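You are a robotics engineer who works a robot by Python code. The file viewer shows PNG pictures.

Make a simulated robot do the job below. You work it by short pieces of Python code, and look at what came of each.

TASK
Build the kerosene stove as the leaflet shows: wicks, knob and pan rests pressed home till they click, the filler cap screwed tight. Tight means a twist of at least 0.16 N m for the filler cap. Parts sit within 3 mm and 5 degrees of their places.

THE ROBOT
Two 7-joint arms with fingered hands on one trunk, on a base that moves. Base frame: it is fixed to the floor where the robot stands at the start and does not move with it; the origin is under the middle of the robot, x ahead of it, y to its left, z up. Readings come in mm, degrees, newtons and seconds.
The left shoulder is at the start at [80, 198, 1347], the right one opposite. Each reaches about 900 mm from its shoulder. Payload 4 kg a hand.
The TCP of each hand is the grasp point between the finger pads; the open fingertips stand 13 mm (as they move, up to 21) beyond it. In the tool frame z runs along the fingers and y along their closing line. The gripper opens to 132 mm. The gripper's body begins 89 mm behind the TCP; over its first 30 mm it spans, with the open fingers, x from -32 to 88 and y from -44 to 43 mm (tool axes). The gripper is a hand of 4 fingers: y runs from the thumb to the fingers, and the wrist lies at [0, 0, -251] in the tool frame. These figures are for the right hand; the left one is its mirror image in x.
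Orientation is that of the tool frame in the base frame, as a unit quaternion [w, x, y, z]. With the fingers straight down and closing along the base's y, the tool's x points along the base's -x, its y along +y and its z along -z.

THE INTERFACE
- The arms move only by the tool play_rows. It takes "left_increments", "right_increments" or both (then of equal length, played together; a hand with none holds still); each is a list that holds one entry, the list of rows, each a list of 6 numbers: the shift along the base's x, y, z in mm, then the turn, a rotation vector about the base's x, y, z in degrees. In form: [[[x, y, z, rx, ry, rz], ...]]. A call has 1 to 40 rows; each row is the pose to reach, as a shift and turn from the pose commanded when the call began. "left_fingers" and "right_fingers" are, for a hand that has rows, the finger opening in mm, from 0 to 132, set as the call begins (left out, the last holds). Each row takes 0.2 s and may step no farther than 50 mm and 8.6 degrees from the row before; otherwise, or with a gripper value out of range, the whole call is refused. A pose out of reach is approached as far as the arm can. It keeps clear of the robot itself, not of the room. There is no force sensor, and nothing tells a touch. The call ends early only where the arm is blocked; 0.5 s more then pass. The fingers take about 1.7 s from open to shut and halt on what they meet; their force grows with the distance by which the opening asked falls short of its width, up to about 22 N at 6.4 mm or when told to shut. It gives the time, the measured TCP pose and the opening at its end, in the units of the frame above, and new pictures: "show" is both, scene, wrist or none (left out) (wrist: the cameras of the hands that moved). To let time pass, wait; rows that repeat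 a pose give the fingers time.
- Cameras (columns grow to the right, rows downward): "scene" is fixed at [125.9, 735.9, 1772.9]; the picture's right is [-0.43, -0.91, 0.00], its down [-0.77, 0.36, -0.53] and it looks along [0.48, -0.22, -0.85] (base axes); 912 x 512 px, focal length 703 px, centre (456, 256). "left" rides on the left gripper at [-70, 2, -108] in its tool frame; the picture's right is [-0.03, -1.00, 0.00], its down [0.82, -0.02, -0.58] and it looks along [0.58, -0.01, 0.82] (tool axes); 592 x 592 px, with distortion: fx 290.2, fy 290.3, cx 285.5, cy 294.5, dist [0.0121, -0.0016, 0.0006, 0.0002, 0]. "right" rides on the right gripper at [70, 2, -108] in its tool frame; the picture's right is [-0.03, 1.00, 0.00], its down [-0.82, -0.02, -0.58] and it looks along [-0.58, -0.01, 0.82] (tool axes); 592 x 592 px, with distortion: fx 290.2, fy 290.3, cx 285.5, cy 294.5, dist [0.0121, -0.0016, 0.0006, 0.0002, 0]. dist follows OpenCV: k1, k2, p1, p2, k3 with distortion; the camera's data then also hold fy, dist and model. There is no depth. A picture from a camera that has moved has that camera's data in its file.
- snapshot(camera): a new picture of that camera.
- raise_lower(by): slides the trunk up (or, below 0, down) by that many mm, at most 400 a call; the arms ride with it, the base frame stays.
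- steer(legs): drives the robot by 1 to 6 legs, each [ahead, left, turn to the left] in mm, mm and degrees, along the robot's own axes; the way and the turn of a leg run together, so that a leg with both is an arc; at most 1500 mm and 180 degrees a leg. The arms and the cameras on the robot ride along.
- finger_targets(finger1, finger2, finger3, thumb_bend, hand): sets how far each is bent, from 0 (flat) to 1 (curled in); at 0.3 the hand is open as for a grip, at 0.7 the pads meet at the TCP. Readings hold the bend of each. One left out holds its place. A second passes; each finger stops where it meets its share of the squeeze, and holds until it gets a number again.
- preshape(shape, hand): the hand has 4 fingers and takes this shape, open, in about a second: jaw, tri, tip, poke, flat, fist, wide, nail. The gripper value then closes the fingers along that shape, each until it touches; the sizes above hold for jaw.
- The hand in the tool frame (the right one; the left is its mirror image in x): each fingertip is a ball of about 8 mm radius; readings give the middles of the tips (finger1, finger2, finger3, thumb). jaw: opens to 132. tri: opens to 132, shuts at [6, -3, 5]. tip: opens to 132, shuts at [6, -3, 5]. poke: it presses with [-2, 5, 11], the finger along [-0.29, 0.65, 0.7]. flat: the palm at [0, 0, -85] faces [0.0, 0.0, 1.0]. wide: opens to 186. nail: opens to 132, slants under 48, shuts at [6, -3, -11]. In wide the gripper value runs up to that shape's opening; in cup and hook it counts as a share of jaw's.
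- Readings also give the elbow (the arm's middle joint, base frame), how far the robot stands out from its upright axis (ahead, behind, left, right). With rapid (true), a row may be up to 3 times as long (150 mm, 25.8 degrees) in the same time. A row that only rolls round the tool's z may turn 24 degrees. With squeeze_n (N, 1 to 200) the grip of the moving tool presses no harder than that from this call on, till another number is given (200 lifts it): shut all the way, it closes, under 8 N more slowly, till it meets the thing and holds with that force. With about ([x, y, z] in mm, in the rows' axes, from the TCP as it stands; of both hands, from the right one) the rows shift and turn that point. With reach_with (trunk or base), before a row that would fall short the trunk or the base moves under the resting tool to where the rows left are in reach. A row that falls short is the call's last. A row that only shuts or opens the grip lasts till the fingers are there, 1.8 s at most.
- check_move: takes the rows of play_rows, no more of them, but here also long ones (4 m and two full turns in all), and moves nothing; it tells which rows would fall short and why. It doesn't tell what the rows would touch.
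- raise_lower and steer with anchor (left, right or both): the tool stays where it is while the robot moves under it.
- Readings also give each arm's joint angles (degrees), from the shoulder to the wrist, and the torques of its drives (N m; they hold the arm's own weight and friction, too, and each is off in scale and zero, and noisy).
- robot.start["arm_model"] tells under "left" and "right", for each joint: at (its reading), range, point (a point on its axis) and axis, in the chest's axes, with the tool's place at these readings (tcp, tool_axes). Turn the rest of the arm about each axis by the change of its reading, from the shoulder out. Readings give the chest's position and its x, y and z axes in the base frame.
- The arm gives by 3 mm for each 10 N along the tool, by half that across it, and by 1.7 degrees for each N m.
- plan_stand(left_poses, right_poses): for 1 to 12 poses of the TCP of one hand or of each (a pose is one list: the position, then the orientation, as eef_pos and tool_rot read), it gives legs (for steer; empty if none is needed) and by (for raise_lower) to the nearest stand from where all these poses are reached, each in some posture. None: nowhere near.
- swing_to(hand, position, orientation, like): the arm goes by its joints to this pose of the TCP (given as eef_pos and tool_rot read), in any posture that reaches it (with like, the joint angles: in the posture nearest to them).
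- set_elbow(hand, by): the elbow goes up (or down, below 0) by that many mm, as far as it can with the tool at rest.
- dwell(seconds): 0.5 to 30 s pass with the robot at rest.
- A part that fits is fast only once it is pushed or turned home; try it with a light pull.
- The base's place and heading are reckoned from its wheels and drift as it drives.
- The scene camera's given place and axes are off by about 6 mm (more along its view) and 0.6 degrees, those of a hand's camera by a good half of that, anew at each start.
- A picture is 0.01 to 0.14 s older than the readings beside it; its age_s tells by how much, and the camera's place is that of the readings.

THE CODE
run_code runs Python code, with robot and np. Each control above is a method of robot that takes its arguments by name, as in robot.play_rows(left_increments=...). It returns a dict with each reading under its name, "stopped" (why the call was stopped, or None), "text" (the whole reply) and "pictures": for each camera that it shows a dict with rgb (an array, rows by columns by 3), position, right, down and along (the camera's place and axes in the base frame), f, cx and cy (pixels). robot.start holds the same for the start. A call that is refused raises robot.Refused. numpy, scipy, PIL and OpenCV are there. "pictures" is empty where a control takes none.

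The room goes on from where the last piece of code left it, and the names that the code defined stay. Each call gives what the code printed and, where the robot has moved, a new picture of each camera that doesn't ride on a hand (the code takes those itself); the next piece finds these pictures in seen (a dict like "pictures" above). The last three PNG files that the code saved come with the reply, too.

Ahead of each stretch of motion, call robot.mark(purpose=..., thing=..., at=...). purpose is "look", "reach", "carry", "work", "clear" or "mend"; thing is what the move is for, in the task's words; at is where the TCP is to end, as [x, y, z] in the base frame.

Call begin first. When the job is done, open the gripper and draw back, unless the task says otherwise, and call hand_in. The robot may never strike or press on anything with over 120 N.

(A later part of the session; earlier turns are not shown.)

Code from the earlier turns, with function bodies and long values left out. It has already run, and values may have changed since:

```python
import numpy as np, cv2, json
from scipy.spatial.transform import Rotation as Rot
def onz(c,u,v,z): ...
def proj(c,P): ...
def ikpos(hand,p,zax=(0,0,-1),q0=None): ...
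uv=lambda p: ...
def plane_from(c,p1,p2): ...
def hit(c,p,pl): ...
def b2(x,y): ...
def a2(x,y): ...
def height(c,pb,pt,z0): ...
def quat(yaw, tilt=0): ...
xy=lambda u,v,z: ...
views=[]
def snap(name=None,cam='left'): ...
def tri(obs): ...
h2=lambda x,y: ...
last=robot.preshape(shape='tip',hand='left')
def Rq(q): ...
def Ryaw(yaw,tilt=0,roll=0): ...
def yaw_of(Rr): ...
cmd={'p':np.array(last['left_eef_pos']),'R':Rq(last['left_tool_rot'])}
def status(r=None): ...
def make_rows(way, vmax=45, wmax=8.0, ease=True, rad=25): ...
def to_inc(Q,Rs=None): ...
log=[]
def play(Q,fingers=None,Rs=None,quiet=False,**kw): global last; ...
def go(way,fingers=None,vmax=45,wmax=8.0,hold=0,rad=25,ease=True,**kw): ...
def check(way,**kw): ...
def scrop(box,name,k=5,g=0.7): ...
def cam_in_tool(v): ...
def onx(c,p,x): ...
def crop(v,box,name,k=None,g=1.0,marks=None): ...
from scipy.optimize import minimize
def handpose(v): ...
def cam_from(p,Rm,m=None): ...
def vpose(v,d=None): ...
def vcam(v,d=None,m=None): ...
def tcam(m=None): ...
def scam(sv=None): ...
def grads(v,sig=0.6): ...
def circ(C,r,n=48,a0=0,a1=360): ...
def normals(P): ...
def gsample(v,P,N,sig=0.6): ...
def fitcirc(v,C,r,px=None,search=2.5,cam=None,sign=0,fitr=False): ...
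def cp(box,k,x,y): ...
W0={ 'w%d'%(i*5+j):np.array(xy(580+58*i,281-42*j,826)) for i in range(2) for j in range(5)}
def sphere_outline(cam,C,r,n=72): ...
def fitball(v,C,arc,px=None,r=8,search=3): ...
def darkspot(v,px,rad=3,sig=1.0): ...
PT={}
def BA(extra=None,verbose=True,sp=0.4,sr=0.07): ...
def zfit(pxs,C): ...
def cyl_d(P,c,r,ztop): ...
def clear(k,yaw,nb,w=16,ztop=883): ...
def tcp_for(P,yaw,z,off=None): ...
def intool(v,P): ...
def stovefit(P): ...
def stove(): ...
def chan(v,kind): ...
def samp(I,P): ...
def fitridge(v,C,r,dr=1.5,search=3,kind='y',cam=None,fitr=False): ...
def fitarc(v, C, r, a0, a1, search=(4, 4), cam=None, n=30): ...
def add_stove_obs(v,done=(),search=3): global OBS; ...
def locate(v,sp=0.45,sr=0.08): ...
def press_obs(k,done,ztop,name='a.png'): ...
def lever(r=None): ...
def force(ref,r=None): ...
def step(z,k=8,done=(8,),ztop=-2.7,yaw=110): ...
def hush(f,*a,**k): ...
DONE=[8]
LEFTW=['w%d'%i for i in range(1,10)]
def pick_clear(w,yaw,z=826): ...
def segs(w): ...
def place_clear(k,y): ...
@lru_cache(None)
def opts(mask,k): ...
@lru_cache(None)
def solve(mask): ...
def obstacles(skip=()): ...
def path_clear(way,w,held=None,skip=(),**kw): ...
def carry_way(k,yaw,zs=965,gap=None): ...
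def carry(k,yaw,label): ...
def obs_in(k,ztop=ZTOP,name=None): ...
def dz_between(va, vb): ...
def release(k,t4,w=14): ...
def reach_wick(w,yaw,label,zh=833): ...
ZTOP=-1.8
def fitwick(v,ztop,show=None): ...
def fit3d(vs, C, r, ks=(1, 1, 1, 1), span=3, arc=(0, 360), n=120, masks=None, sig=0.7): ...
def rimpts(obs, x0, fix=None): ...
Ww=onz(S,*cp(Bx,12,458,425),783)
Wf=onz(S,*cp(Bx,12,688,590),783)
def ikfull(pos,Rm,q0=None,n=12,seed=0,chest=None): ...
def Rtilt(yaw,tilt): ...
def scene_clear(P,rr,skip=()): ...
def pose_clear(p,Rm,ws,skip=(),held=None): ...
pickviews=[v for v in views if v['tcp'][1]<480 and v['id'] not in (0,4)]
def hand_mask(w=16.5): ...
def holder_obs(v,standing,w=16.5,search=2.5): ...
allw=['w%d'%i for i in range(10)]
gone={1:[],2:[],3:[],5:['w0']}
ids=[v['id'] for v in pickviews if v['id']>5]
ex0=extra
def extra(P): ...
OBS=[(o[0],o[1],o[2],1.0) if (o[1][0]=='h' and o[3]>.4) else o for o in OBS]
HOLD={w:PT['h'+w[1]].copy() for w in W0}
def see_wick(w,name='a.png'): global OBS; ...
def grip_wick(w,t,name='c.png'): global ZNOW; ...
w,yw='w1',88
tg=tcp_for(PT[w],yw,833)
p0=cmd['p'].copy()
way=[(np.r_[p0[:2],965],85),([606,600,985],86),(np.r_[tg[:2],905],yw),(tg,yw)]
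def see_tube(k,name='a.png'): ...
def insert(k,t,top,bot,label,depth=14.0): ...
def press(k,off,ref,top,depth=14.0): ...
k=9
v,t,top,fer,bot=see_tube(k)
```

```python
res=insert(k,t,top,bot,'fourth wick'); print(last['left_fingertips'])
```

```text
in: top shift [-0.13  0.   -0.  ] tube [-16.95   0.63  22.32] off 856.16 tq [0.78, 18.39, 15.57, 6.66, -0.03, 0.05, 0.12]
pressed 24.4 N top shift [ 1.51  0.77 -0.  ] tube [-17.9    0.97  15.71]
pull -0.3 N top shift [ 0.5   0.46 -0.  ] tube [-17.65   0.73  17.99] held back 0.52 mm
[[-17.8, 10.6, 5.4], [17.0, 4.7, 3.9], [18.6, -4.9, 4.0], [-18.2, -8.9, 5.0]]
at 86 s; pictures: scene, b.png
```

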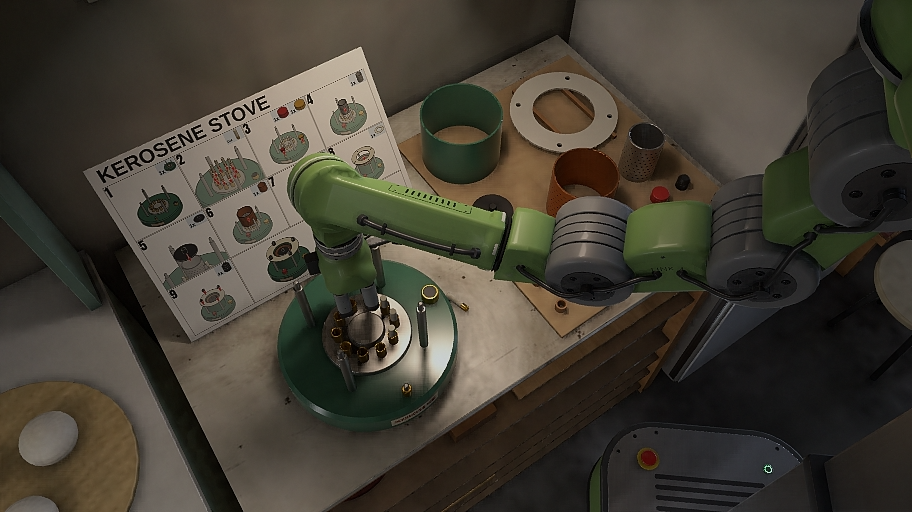

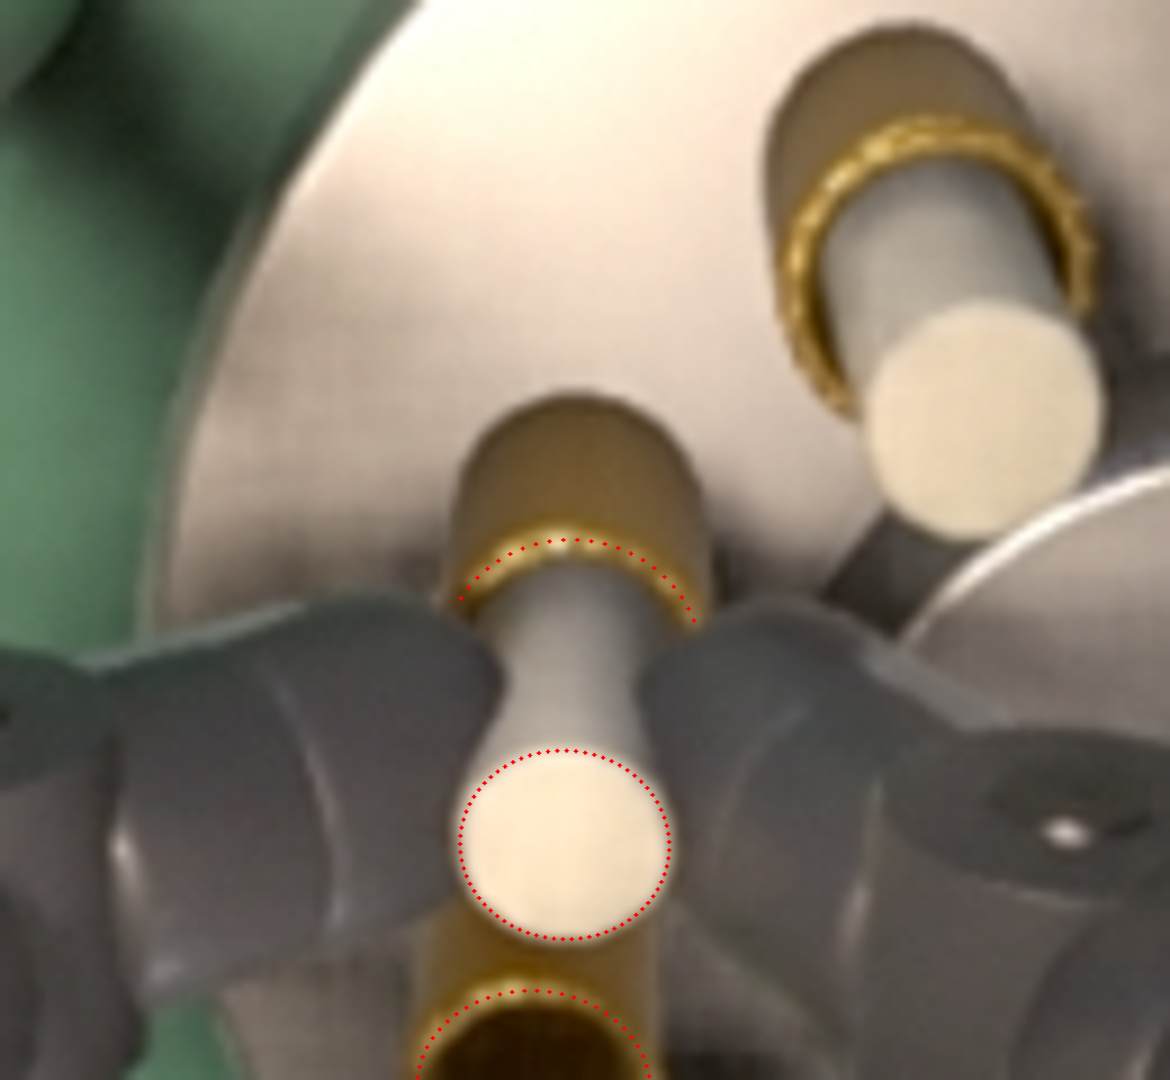

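```python
ref=[l for l in log[-4:]][0]; print(ref['left_joint torques'])
ref=log[-3]; print(ref['left_joint torques'])
go([(cmd['p']+[0,0,1.3],cmd['yaw'])],hold=1,quiet=True)
v,top4,t4=obs_in(k,ZNOW,'b.png'); print('pull',force(ref),top4,t4,'held back',cmd['p'][2]-856.16-t4[2]); res=(cmd['p'][2]-856.16-t4[2],t4)
```

```text
[0.85, 18.0, 16.55, 6.45, -0.18, 0.16, 0.03]
[0.78, 18.39, 15.57, 6.66, -0.03, 0.05, 0.12]
pull (array([-2.96, -4.51, -3.71]), np.float64(-3.682527851227144)) [-17.55   0.9   -1.58] [-17.75   0.82  18.17] held back 1.6515966382435217
at 86 s; pictures: scene, b.png
```

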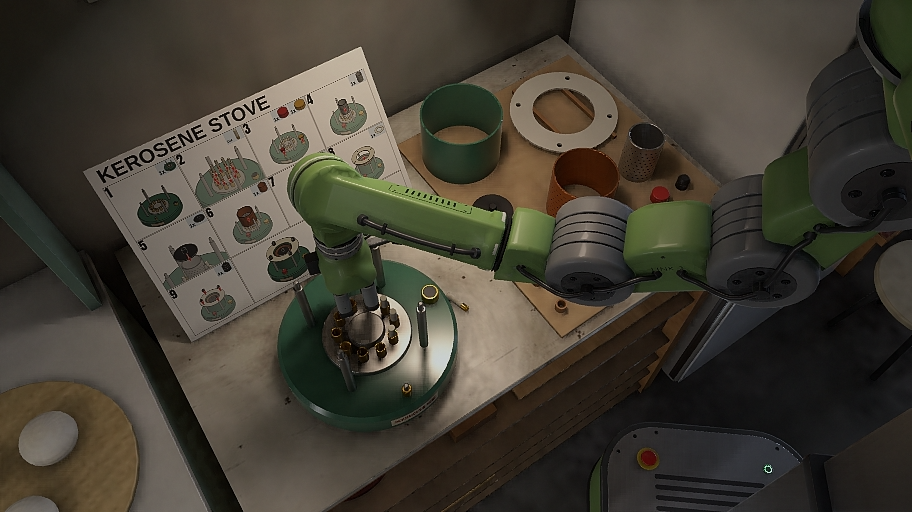

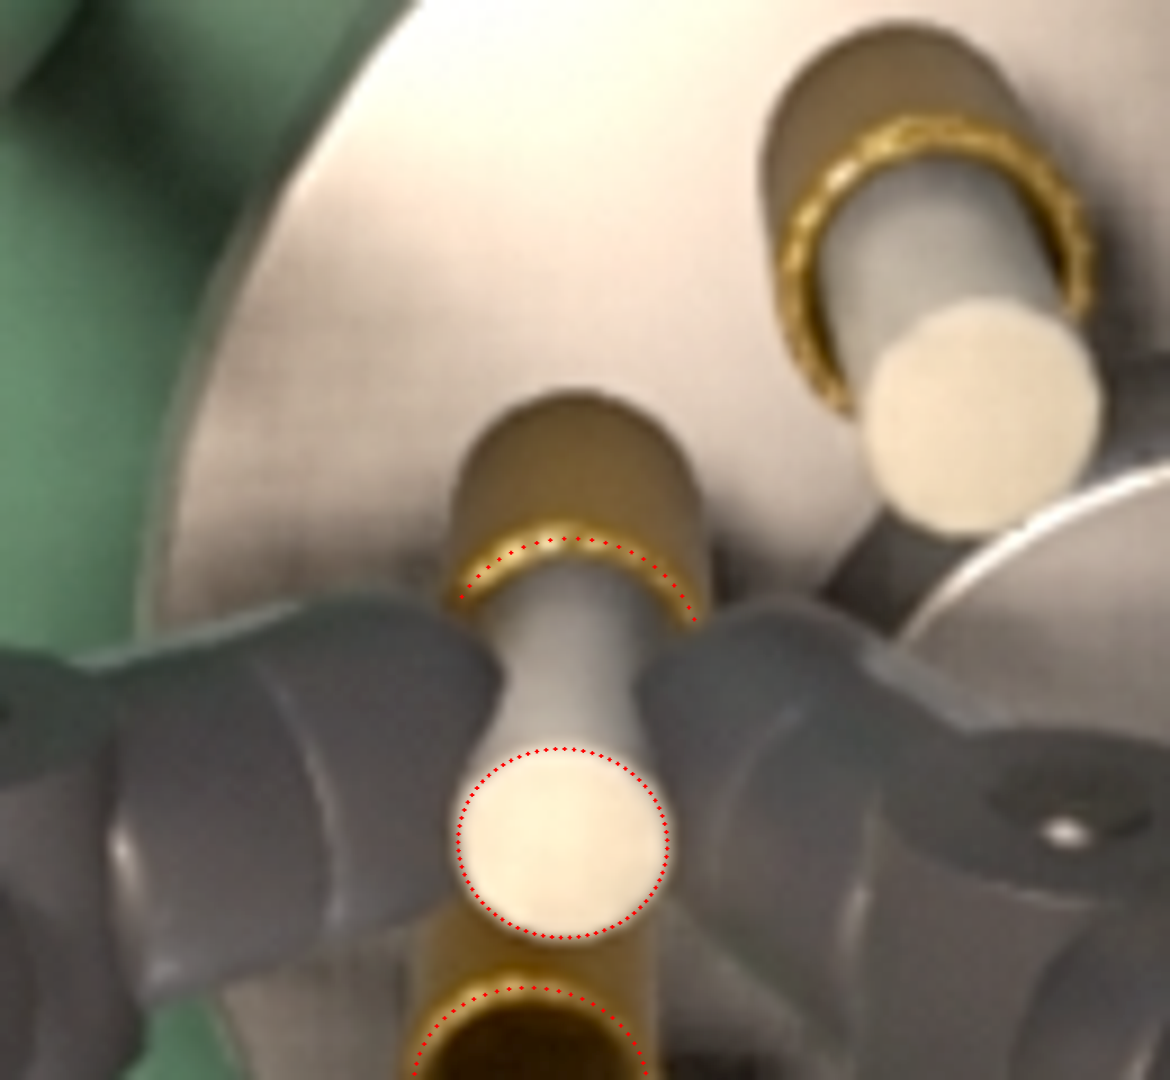

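```python
release(k,res[1],16)
def press(k,off,ref,top,depth=14.0):
    y=cmd['yaw']; zf=off+ZNOW+19.7; p=cmd['p'].copy(); z0=p[2]
    Q=np.array([np.r_[p[:2],z,y] for z in (z0-1.5,z0-3.2,zf-1,zf-depth*.35,zf-depth*.7,zf-depth,zf-depth)])
    play(Q,fingers=0,squeeze_n=200,quiet=True); F=force(ref)[1]
    if F<19: go([(cmd['p']+[0,0,-min(5,(21-F)*depth/max(F,10))],y)],vmax=5,hold=1,ease=False,quiet=True); print('topped up from %.1f'%F); F=force(ref)[1]
    v,top3,t3=obs_in(k,ZNOW); print('pressed %.1f N'%F,'top shift',top3-top,'tube',t3)
    zp=off+t3[2]+1.9*F/21+1.9
    Q=np.array([np.r_[p[:2],z,y] for z in (zp-8,zp-3.5,zp-1.2,zp,zp)]); play(Q,quiet=True)
    v,top4,t4=obs_in(k,ZNOW,'b.png'); lag=cmd['p'][2]-off-t4[2]
    print('pull %.1f N'%force(ref)[1],'top shift',top4-top,'tube',t4,'held back %.2f mm'%lag)
    return lag,t4
FAR=np.array([18,0.,5])
cw=(Ww+Wf)/2; yw=113
tg=tcp_for(cw,yw,791.3,off=FAR); print(tg,pose_clear(tg,Ryaw(yw),(40,54))[:4])
robot.mark(purpose='mend',thing='the fallen wick',at=list(map(float,tg)))
p0=cmd['p'].copy()
way=[(np.r_[p0[:2],965],85),([610,600,985],90),(np.r_[tg[:2],935],110)]
print(path_clear(way,16,rad=18))
go(way,rad=18,quiet=True)
way=[(np.r_[tg[:2],825],yw)]; print(path_clear(way,56))
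go(way,fingers=56,hold=1)
v=snap('L.png'); crop(v,(170,170,400,400),'a.png',5,.8,[proj(vcam(v),[Ww,Wf])])
```

```text
released: hand rose 1.32 wick proud 20.1 resid px 0.2 w 17.1
[614.73 490.62 791.3 ] [(0.0, 'table'), (1.2, 'tank'), (16.7, 'neck'), (42.7, 'board')]
[(2.8, 'U9'), (6.0, 'U1'), (6.5, 'U8'), (7.9, 'U0')]
[(5.9, 'tank'), (18.8, 'neck'), (65.5, 'P3'), (77.8, 'P2')]
t 90.8 stop None tcp [615.5, 490.1, 826.7] err [ 0.77 -0.52  1.7 ] yaw 112.8 zax [-0.13 -0.19] w 55.6 bend [0.53, 0.53, 0.53, 0.53]
   tips [[-18.4, 36.1, 3.9], [17.8, 34.8, 5.2], [18.4, -35.1, 4.9], [-18.0, -36.3, 4.4]] j [68.1, -12.3, 34.7, 80.7, 133.1, 130.0, 118.4] tq [1.17, 9.65, 13.33, 6.85, 0.01, 0.0, 0.17] chest z 1350.2
at 91 s; pictures: scene, c.png, L.png, a.png
```

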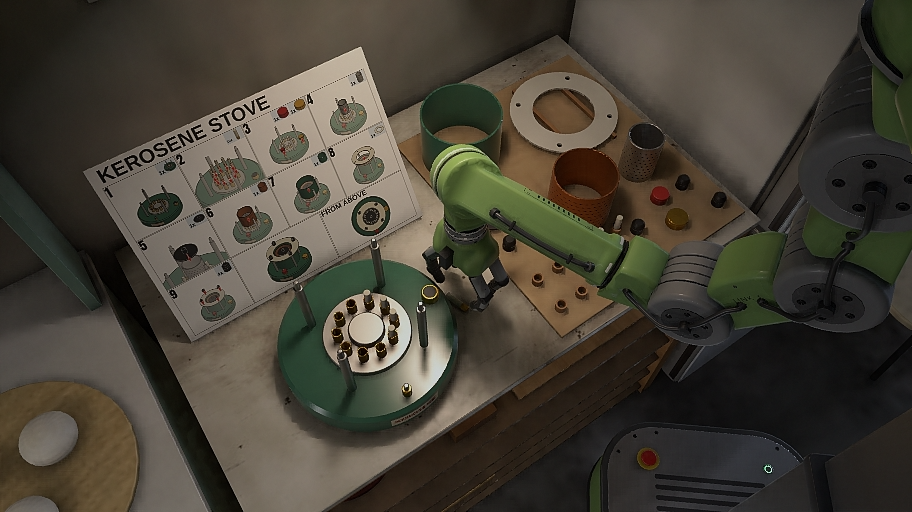

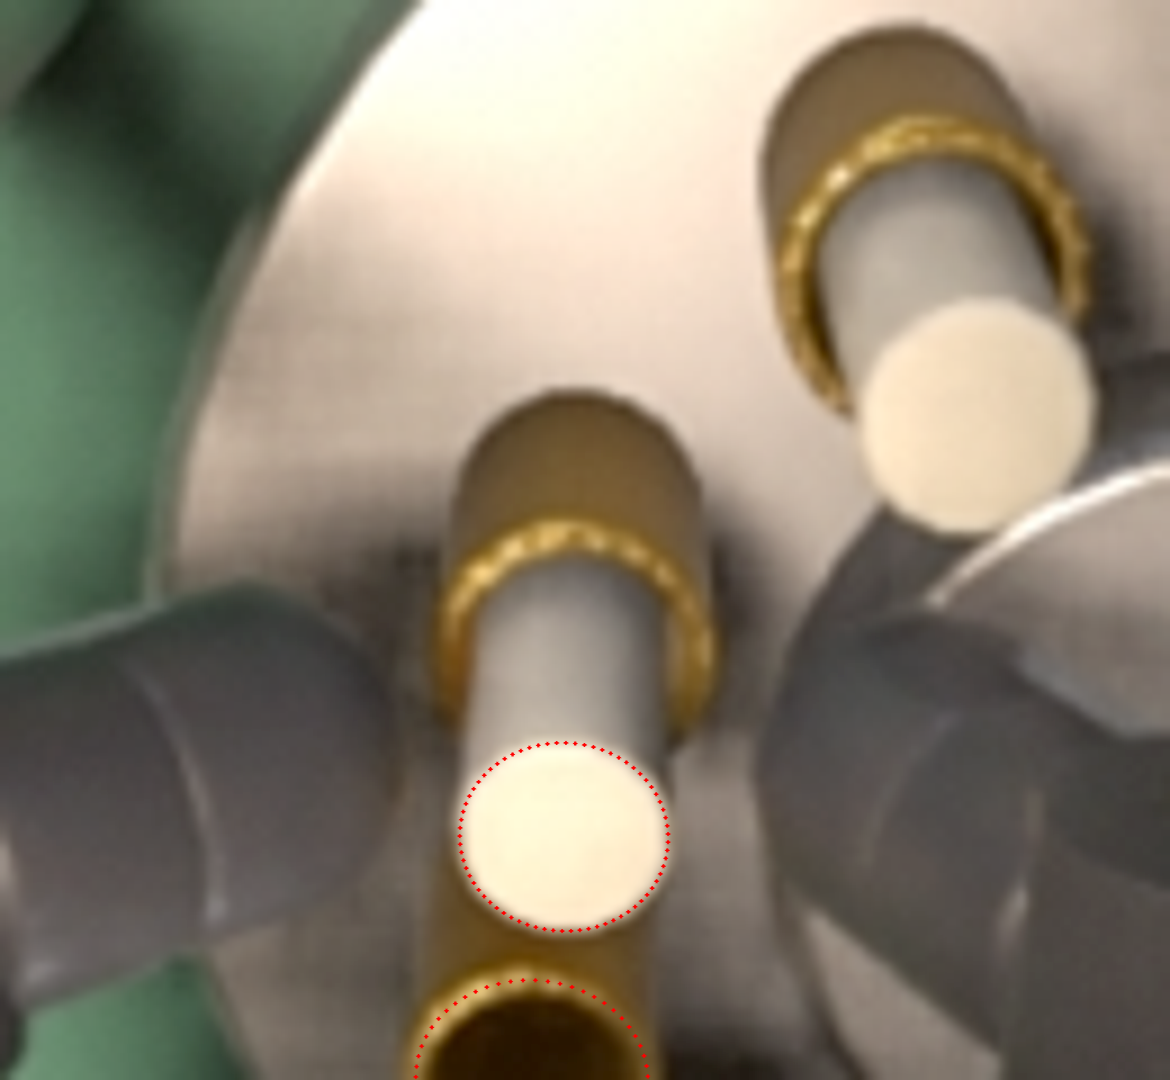

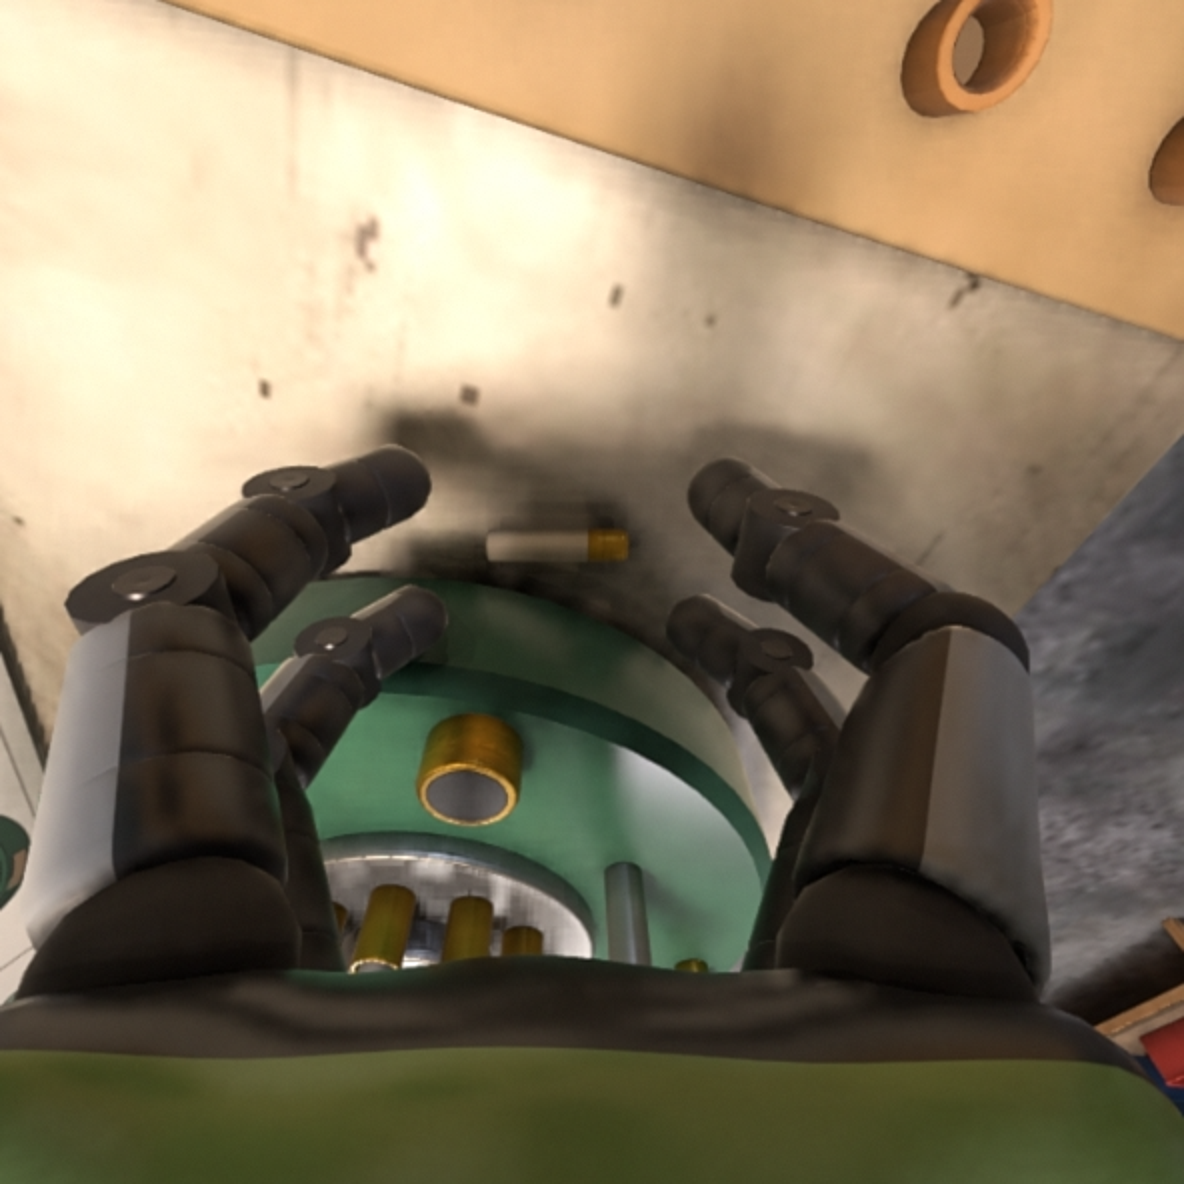

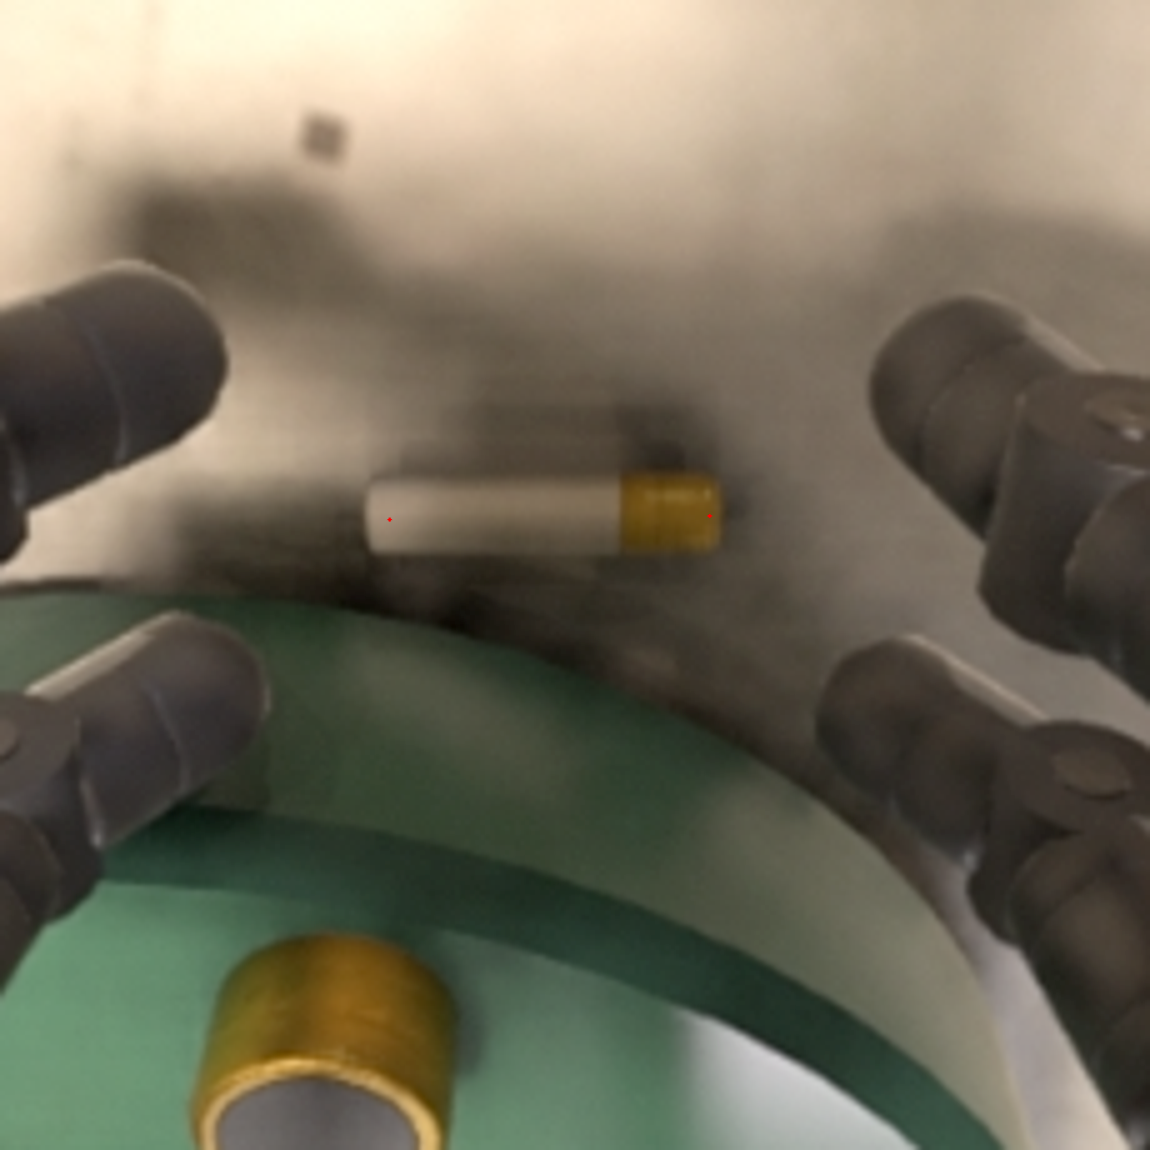

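```python
OBS=[o for o in OBS if (o[0]=='s' or o[0] in (1,2,3,5,6,7,14,31,37,43,45,46))]
v=views[-1]; vid=v['id']; mk=[]
for n in ('t3','t4','t5'):
    px=proj(vcam(v),PT[n])[0]; q=darkspot(v,px,4.5,1.5); print(n,q-px); OBS.append((vid,n,q,.4))
c,rr,P,scv=fitcirc(v,PT['neck'],10.35,sign=1,search=4); OBS.append((vid,'neck',c,.3)); print(c-proj(vcam(v),PT['neck']))
o,m2=holder_obs(v,[],56); OBS+=o; print([q[1] for q in o])
sd=BA(extra,verbose=False); C0=stove(); print(PT['t3'],sd['t3'],v['d'],vpose(v)[0]-cmd['p'])
ZT=PT['t3'][2]; cam=vcam(v); Bx=(170,170)
Ww=onz(cam,*cp(Bx,5,368,516),ZT+4.9); Wf=onz(cam,*cp(Bx,5,719,513),ZT+5); a=Wf-Ww; print(Ww,Wf,np.linalg.norm(a),np.degrees(np.arctan2(a[1],a[0])))
print(intool(v,Ww),intool(v,Wf))
print('wall',[np.linalg.norm((onz(cam,*cp(Bx,5,*p),ZT)-C0)[:2]).round(1) for p in ((100,592),(380,615),(700,725))])
cw=(Ww+Wf)/2
for yw in (111,113,115):
    tg=tcp_for(cw,yw,ZT+13,off=FAR+[.7,0,0]); print(yw,tg,pose_clear(tg,Ryaw(yw),(40,54))[:3])
```

```text
t3 [-0.87 -0.84]
t4 [-1.29 -1.36]
t5 [-0.2  -2.11]
[[-1.22  0.39]]
['h5']
cost 72.7 mount [-2.14 -2.96 -0.55 -0.09 -0.21 -0.38] +- [0.27 0.27 0.33 0.07 0.08 0.07] scene [ 8.93  0.29 -6.11 -0.05 -0.1  -0.4 ]
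stove [596.11 659.28 858.15] r 41.82 ang 8.72 posts [646.34 727.72 953.84] rp 84.89
[647.17 477.22 778.98] [0.28 0.35 0.61] [-0.48  0.36 -0.07  0.01  0.    0.02] [-0.06 -0.31  1.76]
[627.47 515.99 783.88] [589.07 497.88 783.98] 42.46486234108349 -154.75097780995193
[18.76 21.96 42.74] [ 17.01 -20.47  42.83]
wall [np.float64(129.1), np.float64(129.1), np.float64(129.8)]
111 [614.97 489.48 791.98] [(0.7, 'table'), (3.8, 'tank'), (18.8, 'neck')]
113 [615.58 489.72 791.98] [(0.7, 'table'), (2.2, 'tank'), (17.8, 'neck')]
115 [616.17 489.99 791.98] [(0.6, 'tank'), (0.7, 'table'), (16.8, 'neck')]
at 91 s; pictures: none, as the robot has not moved
```

```python
tg=tcp_for(cw,114,790.4,off=FAR+[.5,0,0])+[0,0.3,0]
go([(tg+[0,0,12],114),(tg,114)],vmax=12,hold=1)
v=snap(); crop(v,(170,210,400,400),'a.png',5,.7)
Bv=v
tc=tcam(); print('expected',proj(tc,[[18.5,21,8],[18.5,-21,8]]))
```

```text
t 92.3 stop None tcp [615.1, 490.0, 794.2] err [-0.69 -0.33  3.8 ] yaw 113.8 zax [0. 0.] w 55.5 bend [0.54, 0.53, 0.53, 0.53]
   tips [[-18.4, 34.0, 4.4], [17.8, 34.8, 5.2], [18.5, -35.5, 5.2], [-18.0, -36.3, 4.4]] j [67.9, -10.0, 29.1, 79.1, 138.2, 121.7, 124.8] tq [1.19, 8.36, 10.85, 5.27, -0.14, 0.12, 0.12] chest z 1350.2
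expected [[236.79 307.6 ]
 [319.49 309.75]]
at 92 s; pictures: scene, a.png
```

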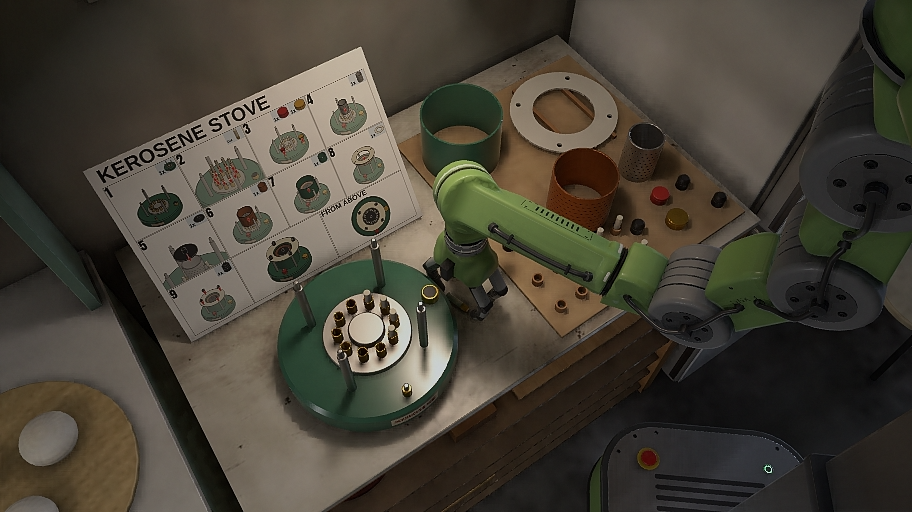

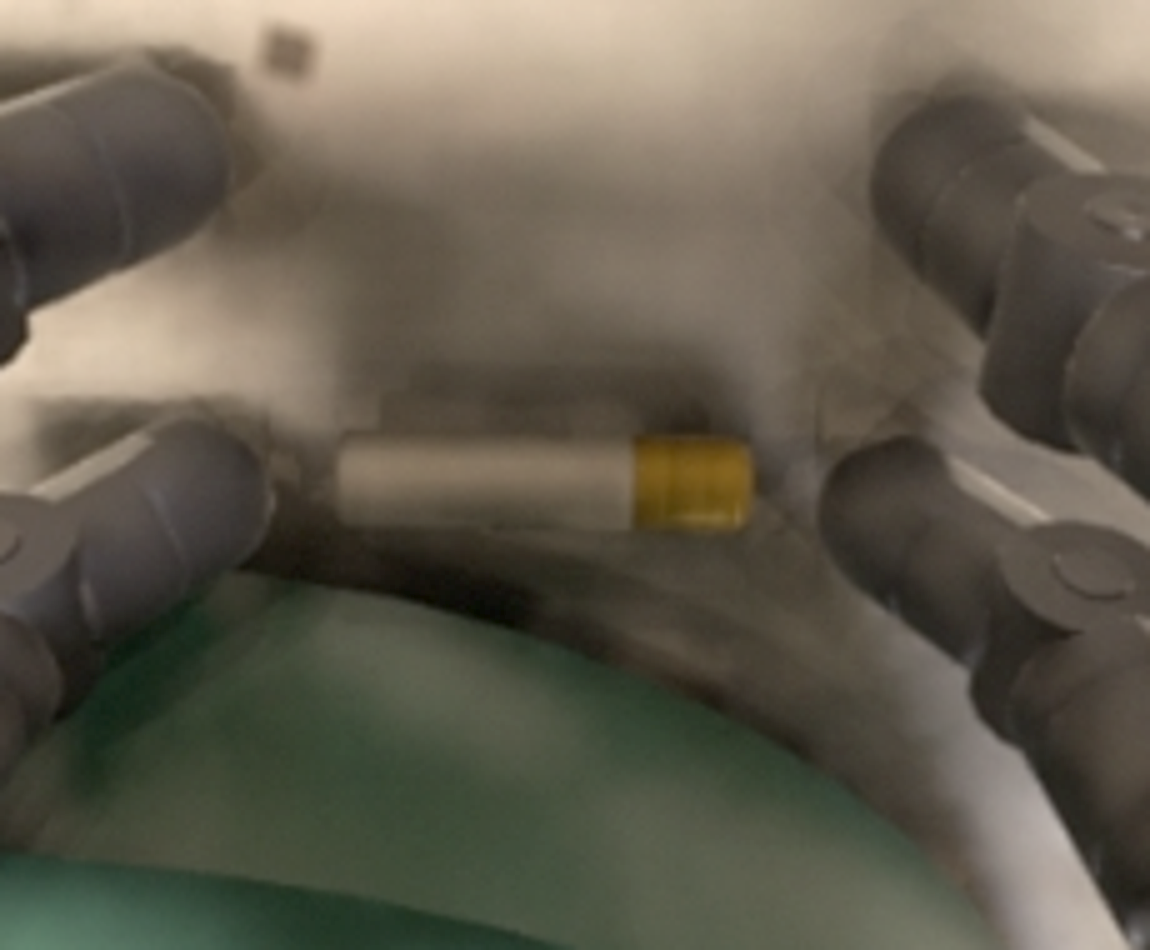

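```python
vid=v['id']
for n in ('t3','t4','t5'):
    px=proj(vcam(v),PT[n])[0]; q=darkspot(v,px,4.5,1.5); OBS.append((vid,n,q,.4))
locate(v); print('table in tool',intool(v,PT['t3']),'wick',intool(v,Ww),intool(v,Wf))
play(np.array([np.r_[cmd['p']+[0,0,0.8],114]]*2),fingers=34,squeeze_n=8)
v=snap(); crop(v,(170,210,400,400),'a.png',5,.7)
play(np.array([np.r_[cmd['p']+[0,0,z],114] for z in (3,7,11,11)]))
v=snap(); crop(v,(170,210,400,400),'b.png',5,.7)
```

```text
locate [ 0.53 -0.14 -0.12  0.   -0.01  0.01] [('t3', [0.0, -0.4]), ('t4', [-0.1, 0.1]), ('t5', [-0.1, 0.1])] pose-cmd [ 0.08 -0.46  3.9 ]
table in tool [-24.24  23.49  15.3 ] wick [19.18 21.18 10.42] [ 18.17 -21.27  10.33]
t 94.0 stop None tcp [614.8, 489.9, 794.5] err [-0.99 -0.43  3.3 ] yaw 113.8 zax [-0.25  0.03] w 33.6 bend [0.6, 0.58, 0.58, 0.6]
   tips [[-17.7, 24.3, 5.6], [17.7, 27.0, 6.1], [18.4, -26.3, 6.4], [-17.5, -25.2, 5.5]] j [67.8, -9.9, 29.2, 79.0, 137.8, 122.0, 124.7] tq [0.94, 7.51, 10.45, 4.85, -0.15, 0.21, 0.11] chest z 1350.2
t 96.0 stop None tcp [616.3, 490.4, 803.6] err [0.51 0.07 1.4 ] yaw 113.8 zax [-0.22 -0.13] w 34.7 bend [0.6, 0.59, 0.59, 0.6]
   tips [[-17.7, 24.3, 5.6], [17.4, 27.0, 5.6], [18.0, -27.0, 5.0], [-17.5, -25.2, 5.5]] j [67.9, -10.5, 30.6, 79.6, 136.5, 124.4, 123.1] tq [1.15, 10.51, 13.38, 6.72, -0.11, 0.08, 0.11] chest z 1350.2
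at 96 s; pictures: scene, a.png, b.png
```

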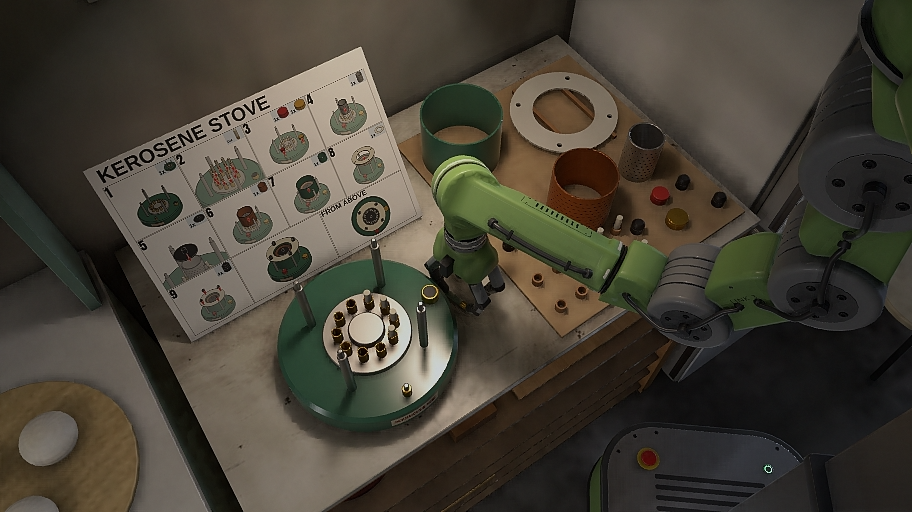

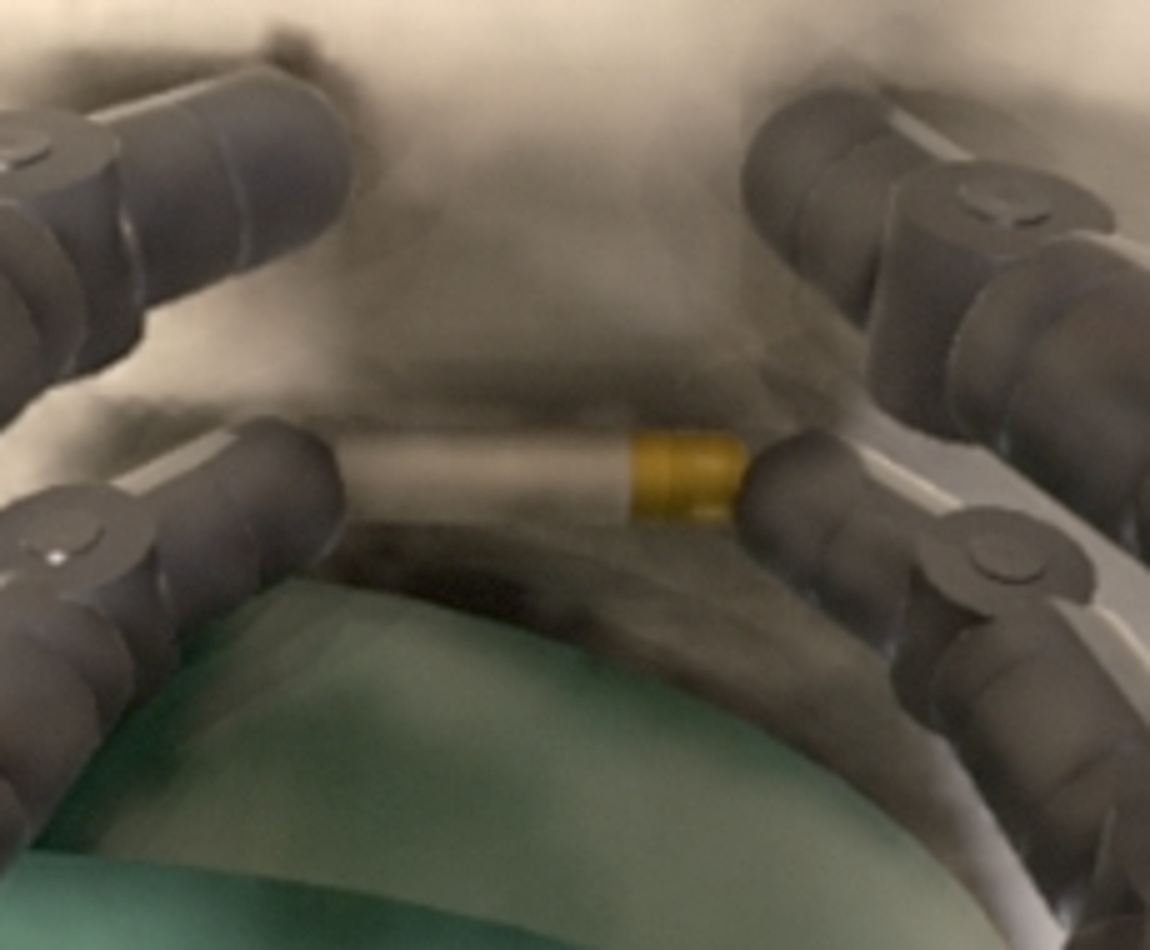

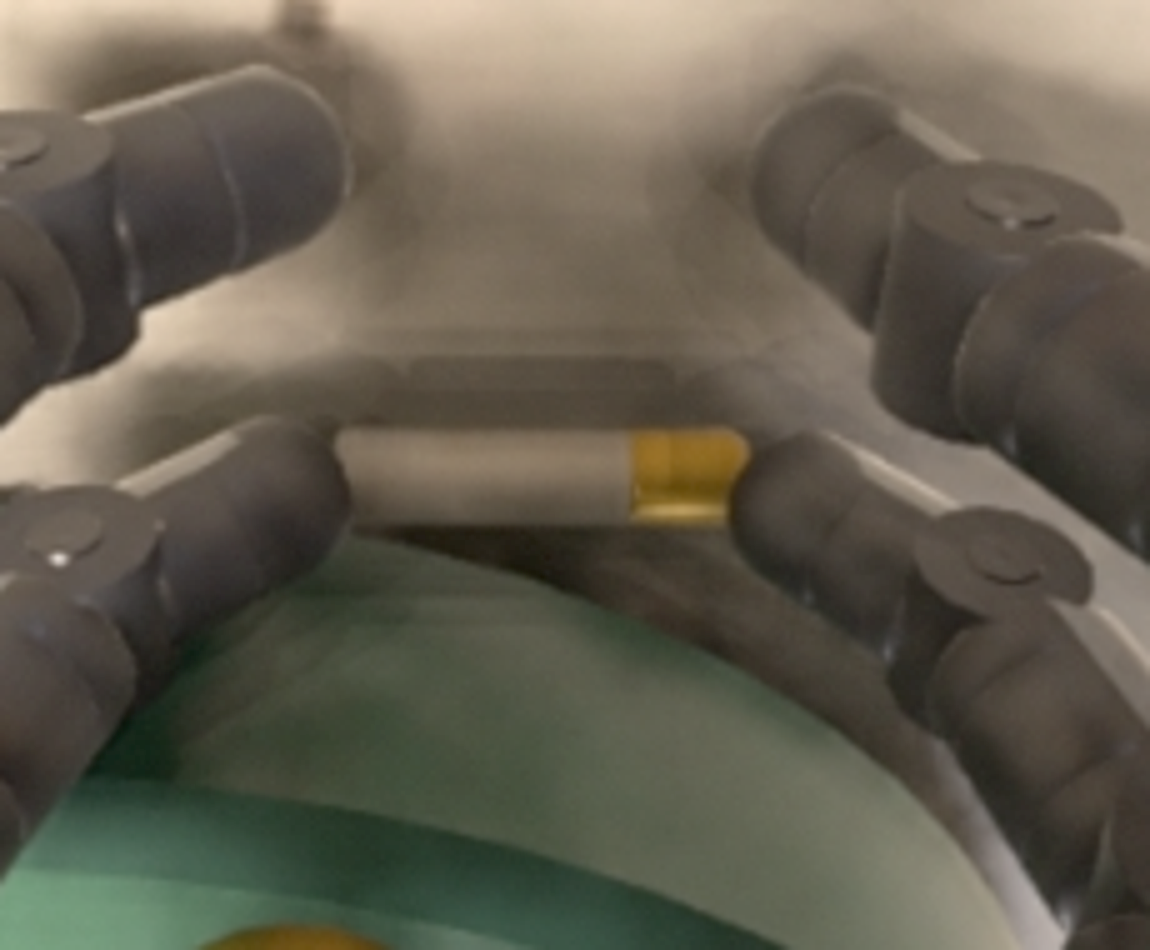

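```python
def slerp_rows(keys,vmax=40,wmax=7.5,about=None,ease=True):
    # keys: list of (point,Rotation); the point is that of `about` (tool frame) 
    ab=np.zeros(3) if about is None else np.array(about); P=[cmd['p']+cmd['R'].apply(ab)]+[np.array(k[0],float) for k in keys]; Rs=[cmd['R']]+[k[1] for k in keys]
    ln=[max(np.linalg.norm(P[i+1]-P[i])+np.linalg.norm(ab)*(Rs[i+1]*Rs[i].inv()).magnitude(),np.degrees((Rs[i+1]*Rs[i].inv()).magnitude())*vmax/wmax,1e-6) for i in range(len(keys))]
    S=np.r_[0,np.cumsum(ln)]; n=1
    while True:
        w=np.ones(n)
        if ease and n>=3: w[0]=.55; w[-1]=.4
        if S[-1]/w.sum()<=vmax: break
        n+=1
    Q=[];RR=[]
    for x in np.cumsum(w)/w.sum()*S[-1]:
        i=min(np.searchsorted(S,x-1e-9)-1,len(keys)-1); t=(x-S[i])/ln[i]
        Rr=Rot.from_rotvec((Rs[i+1]*Rs[i].inv()).as_rotvec()*t)*Rs[i]; p=P[i]+(P[i+1]-P[i])*t
        Q.append(np.r_[p-Rr.apply(ab),yaw_of(Rr)]); RR.append(Rr)
    return np.array(Q),RR
def chk(Q,RR):
    inc,_=to_inc(Q,RR); r=robot.check_move(left_increments=[inc]); print(r['text'])
ha=-134; av=np.array([np.cos(np.radians(ha)),np.sin(np.radians(ha)),0]); H=HOLD['w5']
R0=Ryaw(ha-91+360); p_lay=H+[0,0,5]-R0.apply([18.7,-3.2,10.5])
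R1=Ryaw(ha+180,-45); pin1=H+[0,0,4.9]-av*17; p1=pin1-R1.apply(FAR)
R2=Ryaw(ha,45); pin2=np.r_[H[:2],825]; p2=pin2-R2.apply(FAR)
print(R2.apply(R1.inv().apply(av)))
for nm,p,Rm,ws in(('lay',p_lay,R0,(36,50)),('pick',p1,R1,(0,18)),('stand',p2,R2,(-3,16))):
    print(nm,p,pose_clear(p,Rm,ws,skip=('hw5',))[:3],[q[0] for q in ikfull(p,Rm,n=4)])
keys=[(p_lay,R0),(p_lay+[0,0,30],R0),(p1+[0,0,30],Ryaw(90,-20)),(p1,R1)]+[(p1+[0,0,60],R1*Rot.from_euler('z',a_,degrees=True)) for a_ in(0,60,120,180)]+[(p2,R2)]
Q=np.array([np.r_[k_[0],0] for k_ in keys]); chk(Q,[k_[1] for k_ in keys])
```

```text
[ 0. -0. -1.]
lay [600.19 365.87 816.06] [(2.6, 'hw6'), (7.3, 'rest0'), (16.8, 'board')] []
pick [590.13 382.44 821.73] [(11.2, 'board'), (12.6, 'rest0'), (19.2, 'table')] [array([ 62.,   6.,  49.,  20., 117., 164.,  31.])]
stand [596.   388.53 815.81] [(4.1, 'rest0'), (5.2, 'board'), (13.2, 'table')] []
left hand would fall short: row 5, 6, 7, 8, 9 (row 5: joint 4, 6 at its end (1 is at the shoulder); short by 12.0 mm and 0.0 degrees; another posture of the arm reaches the last pose; with reach_with the robot looks for a place from which the rows are in reach)
left fingertips at the last pose, as now bent (base frame): [[584.0, 413.0, 801.0], [565.0, 396.0, 826.0], [604.0, 358.0, 826.0], [620.0, 377.0, 800.0]]
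at 96 s; pictures: scene
```

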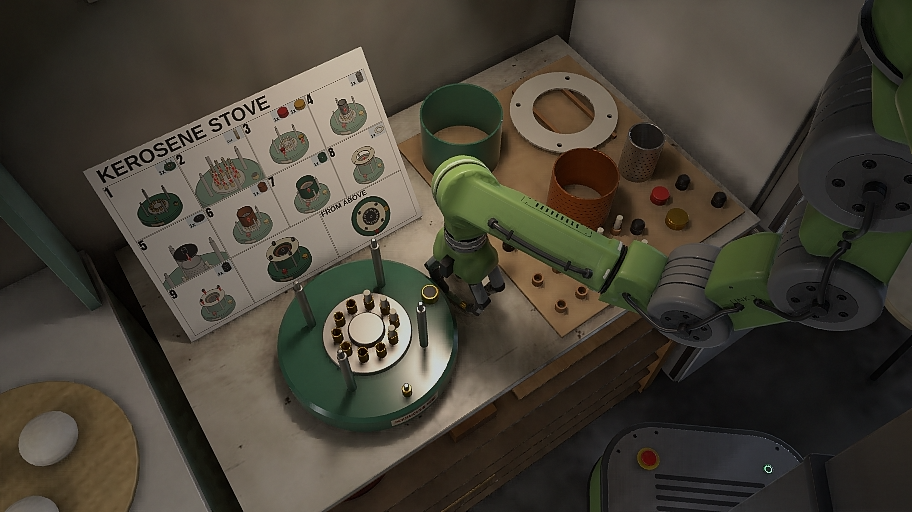

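```python
def Rtr(tilt,roll): return Ryaw(ha+180,-tilt)*Rot.from_euler('z',roll,degrees=True)
keys=[(p_lay,R0),(p_lay+[0,0,30],R0),(p1+[0,0,30],Ryaw(90,-20)),(p1+[0,0,12],R1),(p1,R1),(p1+[0,0,12],R1),(p1+[0,0,30],Rtr(40,30)),(p1+[0,0,32],Rtr(38,90)),(p1+[0,0,30],Rtr(40,150)),(p2+[0,0,20],R2),(p2,R2)]
Q=np.array([np.r_[k_[0],0] for k_ in keys]); chk(Q,[k_[1] for k_ in keys])
```

```text
left hand would fall short: row 9, 10, 11 (row 9: joint 6, 7 at its end (1 is at the shoulder); short by 1.0 mm and 75.0 degrees; another posture of the arm reaches the last pose; with reach_with the robot looks for a place from which the rows are in reach)
left fingertips at the last pose, as now bent (base frame): [[584.0, 413.0, 801.0], [565.0, 396.0, 826.0], [604.0, 358.0, 826.0], [620.0, 377.0, 800.0]]
at 96 s; pictures: scene
```

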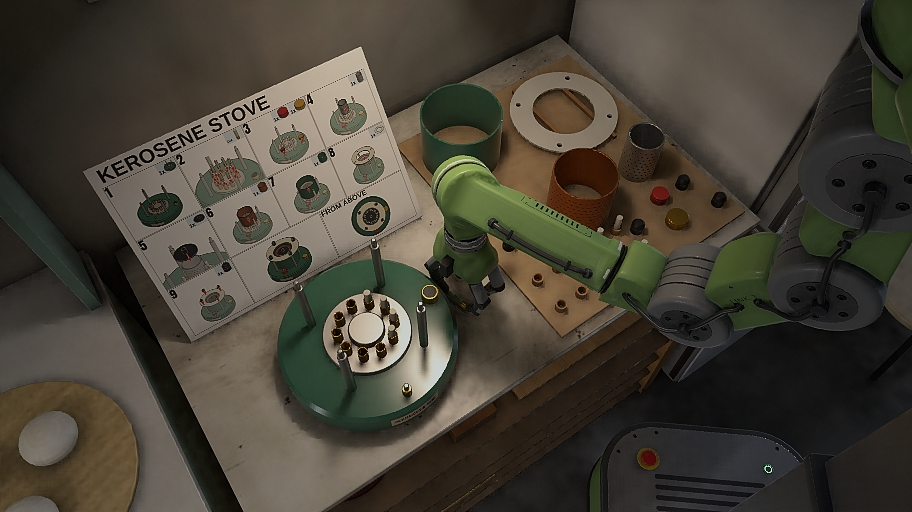

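```python
def trial(sgn,til=38,lift=30):
    keys=[(p_lay,R0),(p_lay+[0,0,30],R0),(p1+[0,0,30],Ryaw(115,-8)),(p1+[0,0,30],Ryaw(90,-16)),(p1+[0,0,30],Ryaw(68,-30)),(p1+[0,0,12],R1),(p1,R1),(p1+[0,0,12],R1)]
    keys+=[(p1+[0,0,lift],Rtr(til,sgn*a_)) for a_ in range(20,180,20)]+[(p2+[0,0,20],R2),(p2,R2)]
    Q=np.array([np.r_[k_[0],0] for k_ in keys]); chk(Q,[k_[1] for k_ in keys]); return keys
keys=trial(1); trial(-1)
q=np.array(last['left_joint angles'])
for k_ in keys:
    s_=ikfull(k_[0],k_[1],q0=q,n=1)
    if s_: q=s_[0][0]
    print(q if s_ else None)
```

```text
left hand would fall short: row 14, 15, 16, 17, 18 (row 14: joint 6, 7 at its end (1 is at the shoulder); short by 1.0 mm and 107.0 degrees; another posture of the arm reaches the last pose; with reach_with the robot looks for a place from which the rows are in reach)
left fingertips at the last pose, as now bent (base frame): [[584.0, 413.0, 801.0], [565.0, 396.0, 826.0], [604.0, 358.0, 826.0], [620.0, 377.0, 800.0]]
left hand would fall short: row 16, 17, 18 (row 16: joint 6, 7 at its end (1 is at the shoulder); short by 1.0 mm and 21.0 degrees; another posture of the arm reaches the last pose; with reach_with the robot looks for a place from which the rows are in reach)
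left fingertips at the last pose, as now bent (base frame): [[584.0, 413.0, 801.0], [565.0, 396.0, 826.0], [604.0, 358.0, 826.0], [620.0, 377.0, 800.0]]
None
None
[ 61. -27.  38.  97. 136. 138. 125.]
None
None
[ 62.   5.  62.   2. 130. 149.  44.]
[ 62.   8.  58.   2. 133. 146.  46.]
[ 62.   6.  61.   2. 130. 149.  44.]
[ 62.  -6.  78.   2. 132. 145.  28.]
[ 62.  -6.  79.   2. 133. 144.   8.]
None
[ 62.  -6.  79.   2. 133. 144. -32.]
[ 62.  -7.  78.   4. 131. 146. -53.]
[ 62.  -6.  79.   2. 133. 144. -72.]
[ 62.  -6.  78.   3. 132. 145. -92.]
[  62.   -6.   79.    2.  133.  144. -112.]
None
None
at 96 s; pictures: scene
```

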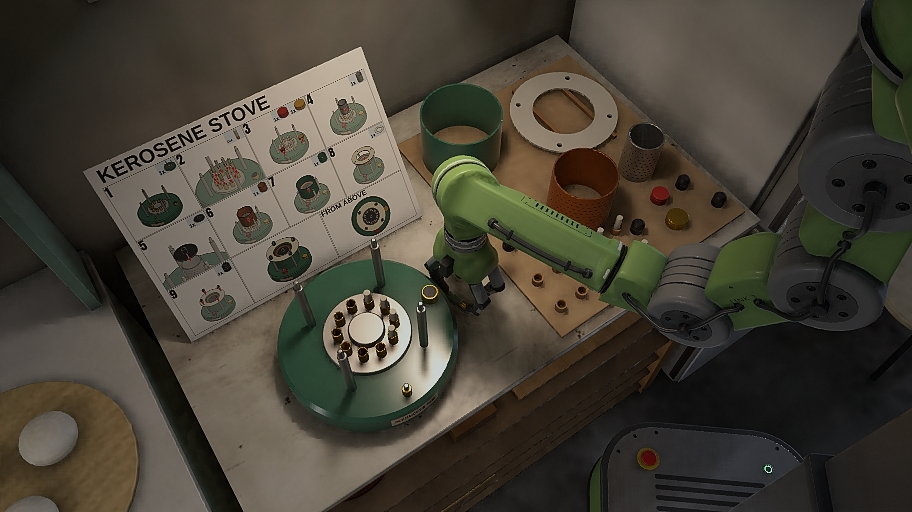

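```python
def to_inc(Q,Rs=None):
    Rs=Rs or [Ryaw(q[3]) for q in Q]; out=[]; prev=np.zeros(3)
    for q,Rr in zip(Q,Rs):
        w=np.degrees((Rr*cmd['R'].inv()).as_rotvec()); n=np.linalg.norm(w)
        if n>1e-6:
            w2=w*(1-360/n)
            if np.linalg.norm(w2-prev)<np.linalg.norm(w-prev): w=w2
        prev=w; out.append(list(map(float,np.r_[q[:3]-cmd['p'],w])))
    return out,Rs
keys=trial(1)
```

```text
every row is in reach
left fingertips at the last pose, as now bent (base frame): [[584.0, 413.0, 801.0], [565.0, 396.0, 826.0], [604.0, 358.0, 826.0], [620.0, 377.0, 800.0]]
at 96 s; pictures: scene
```

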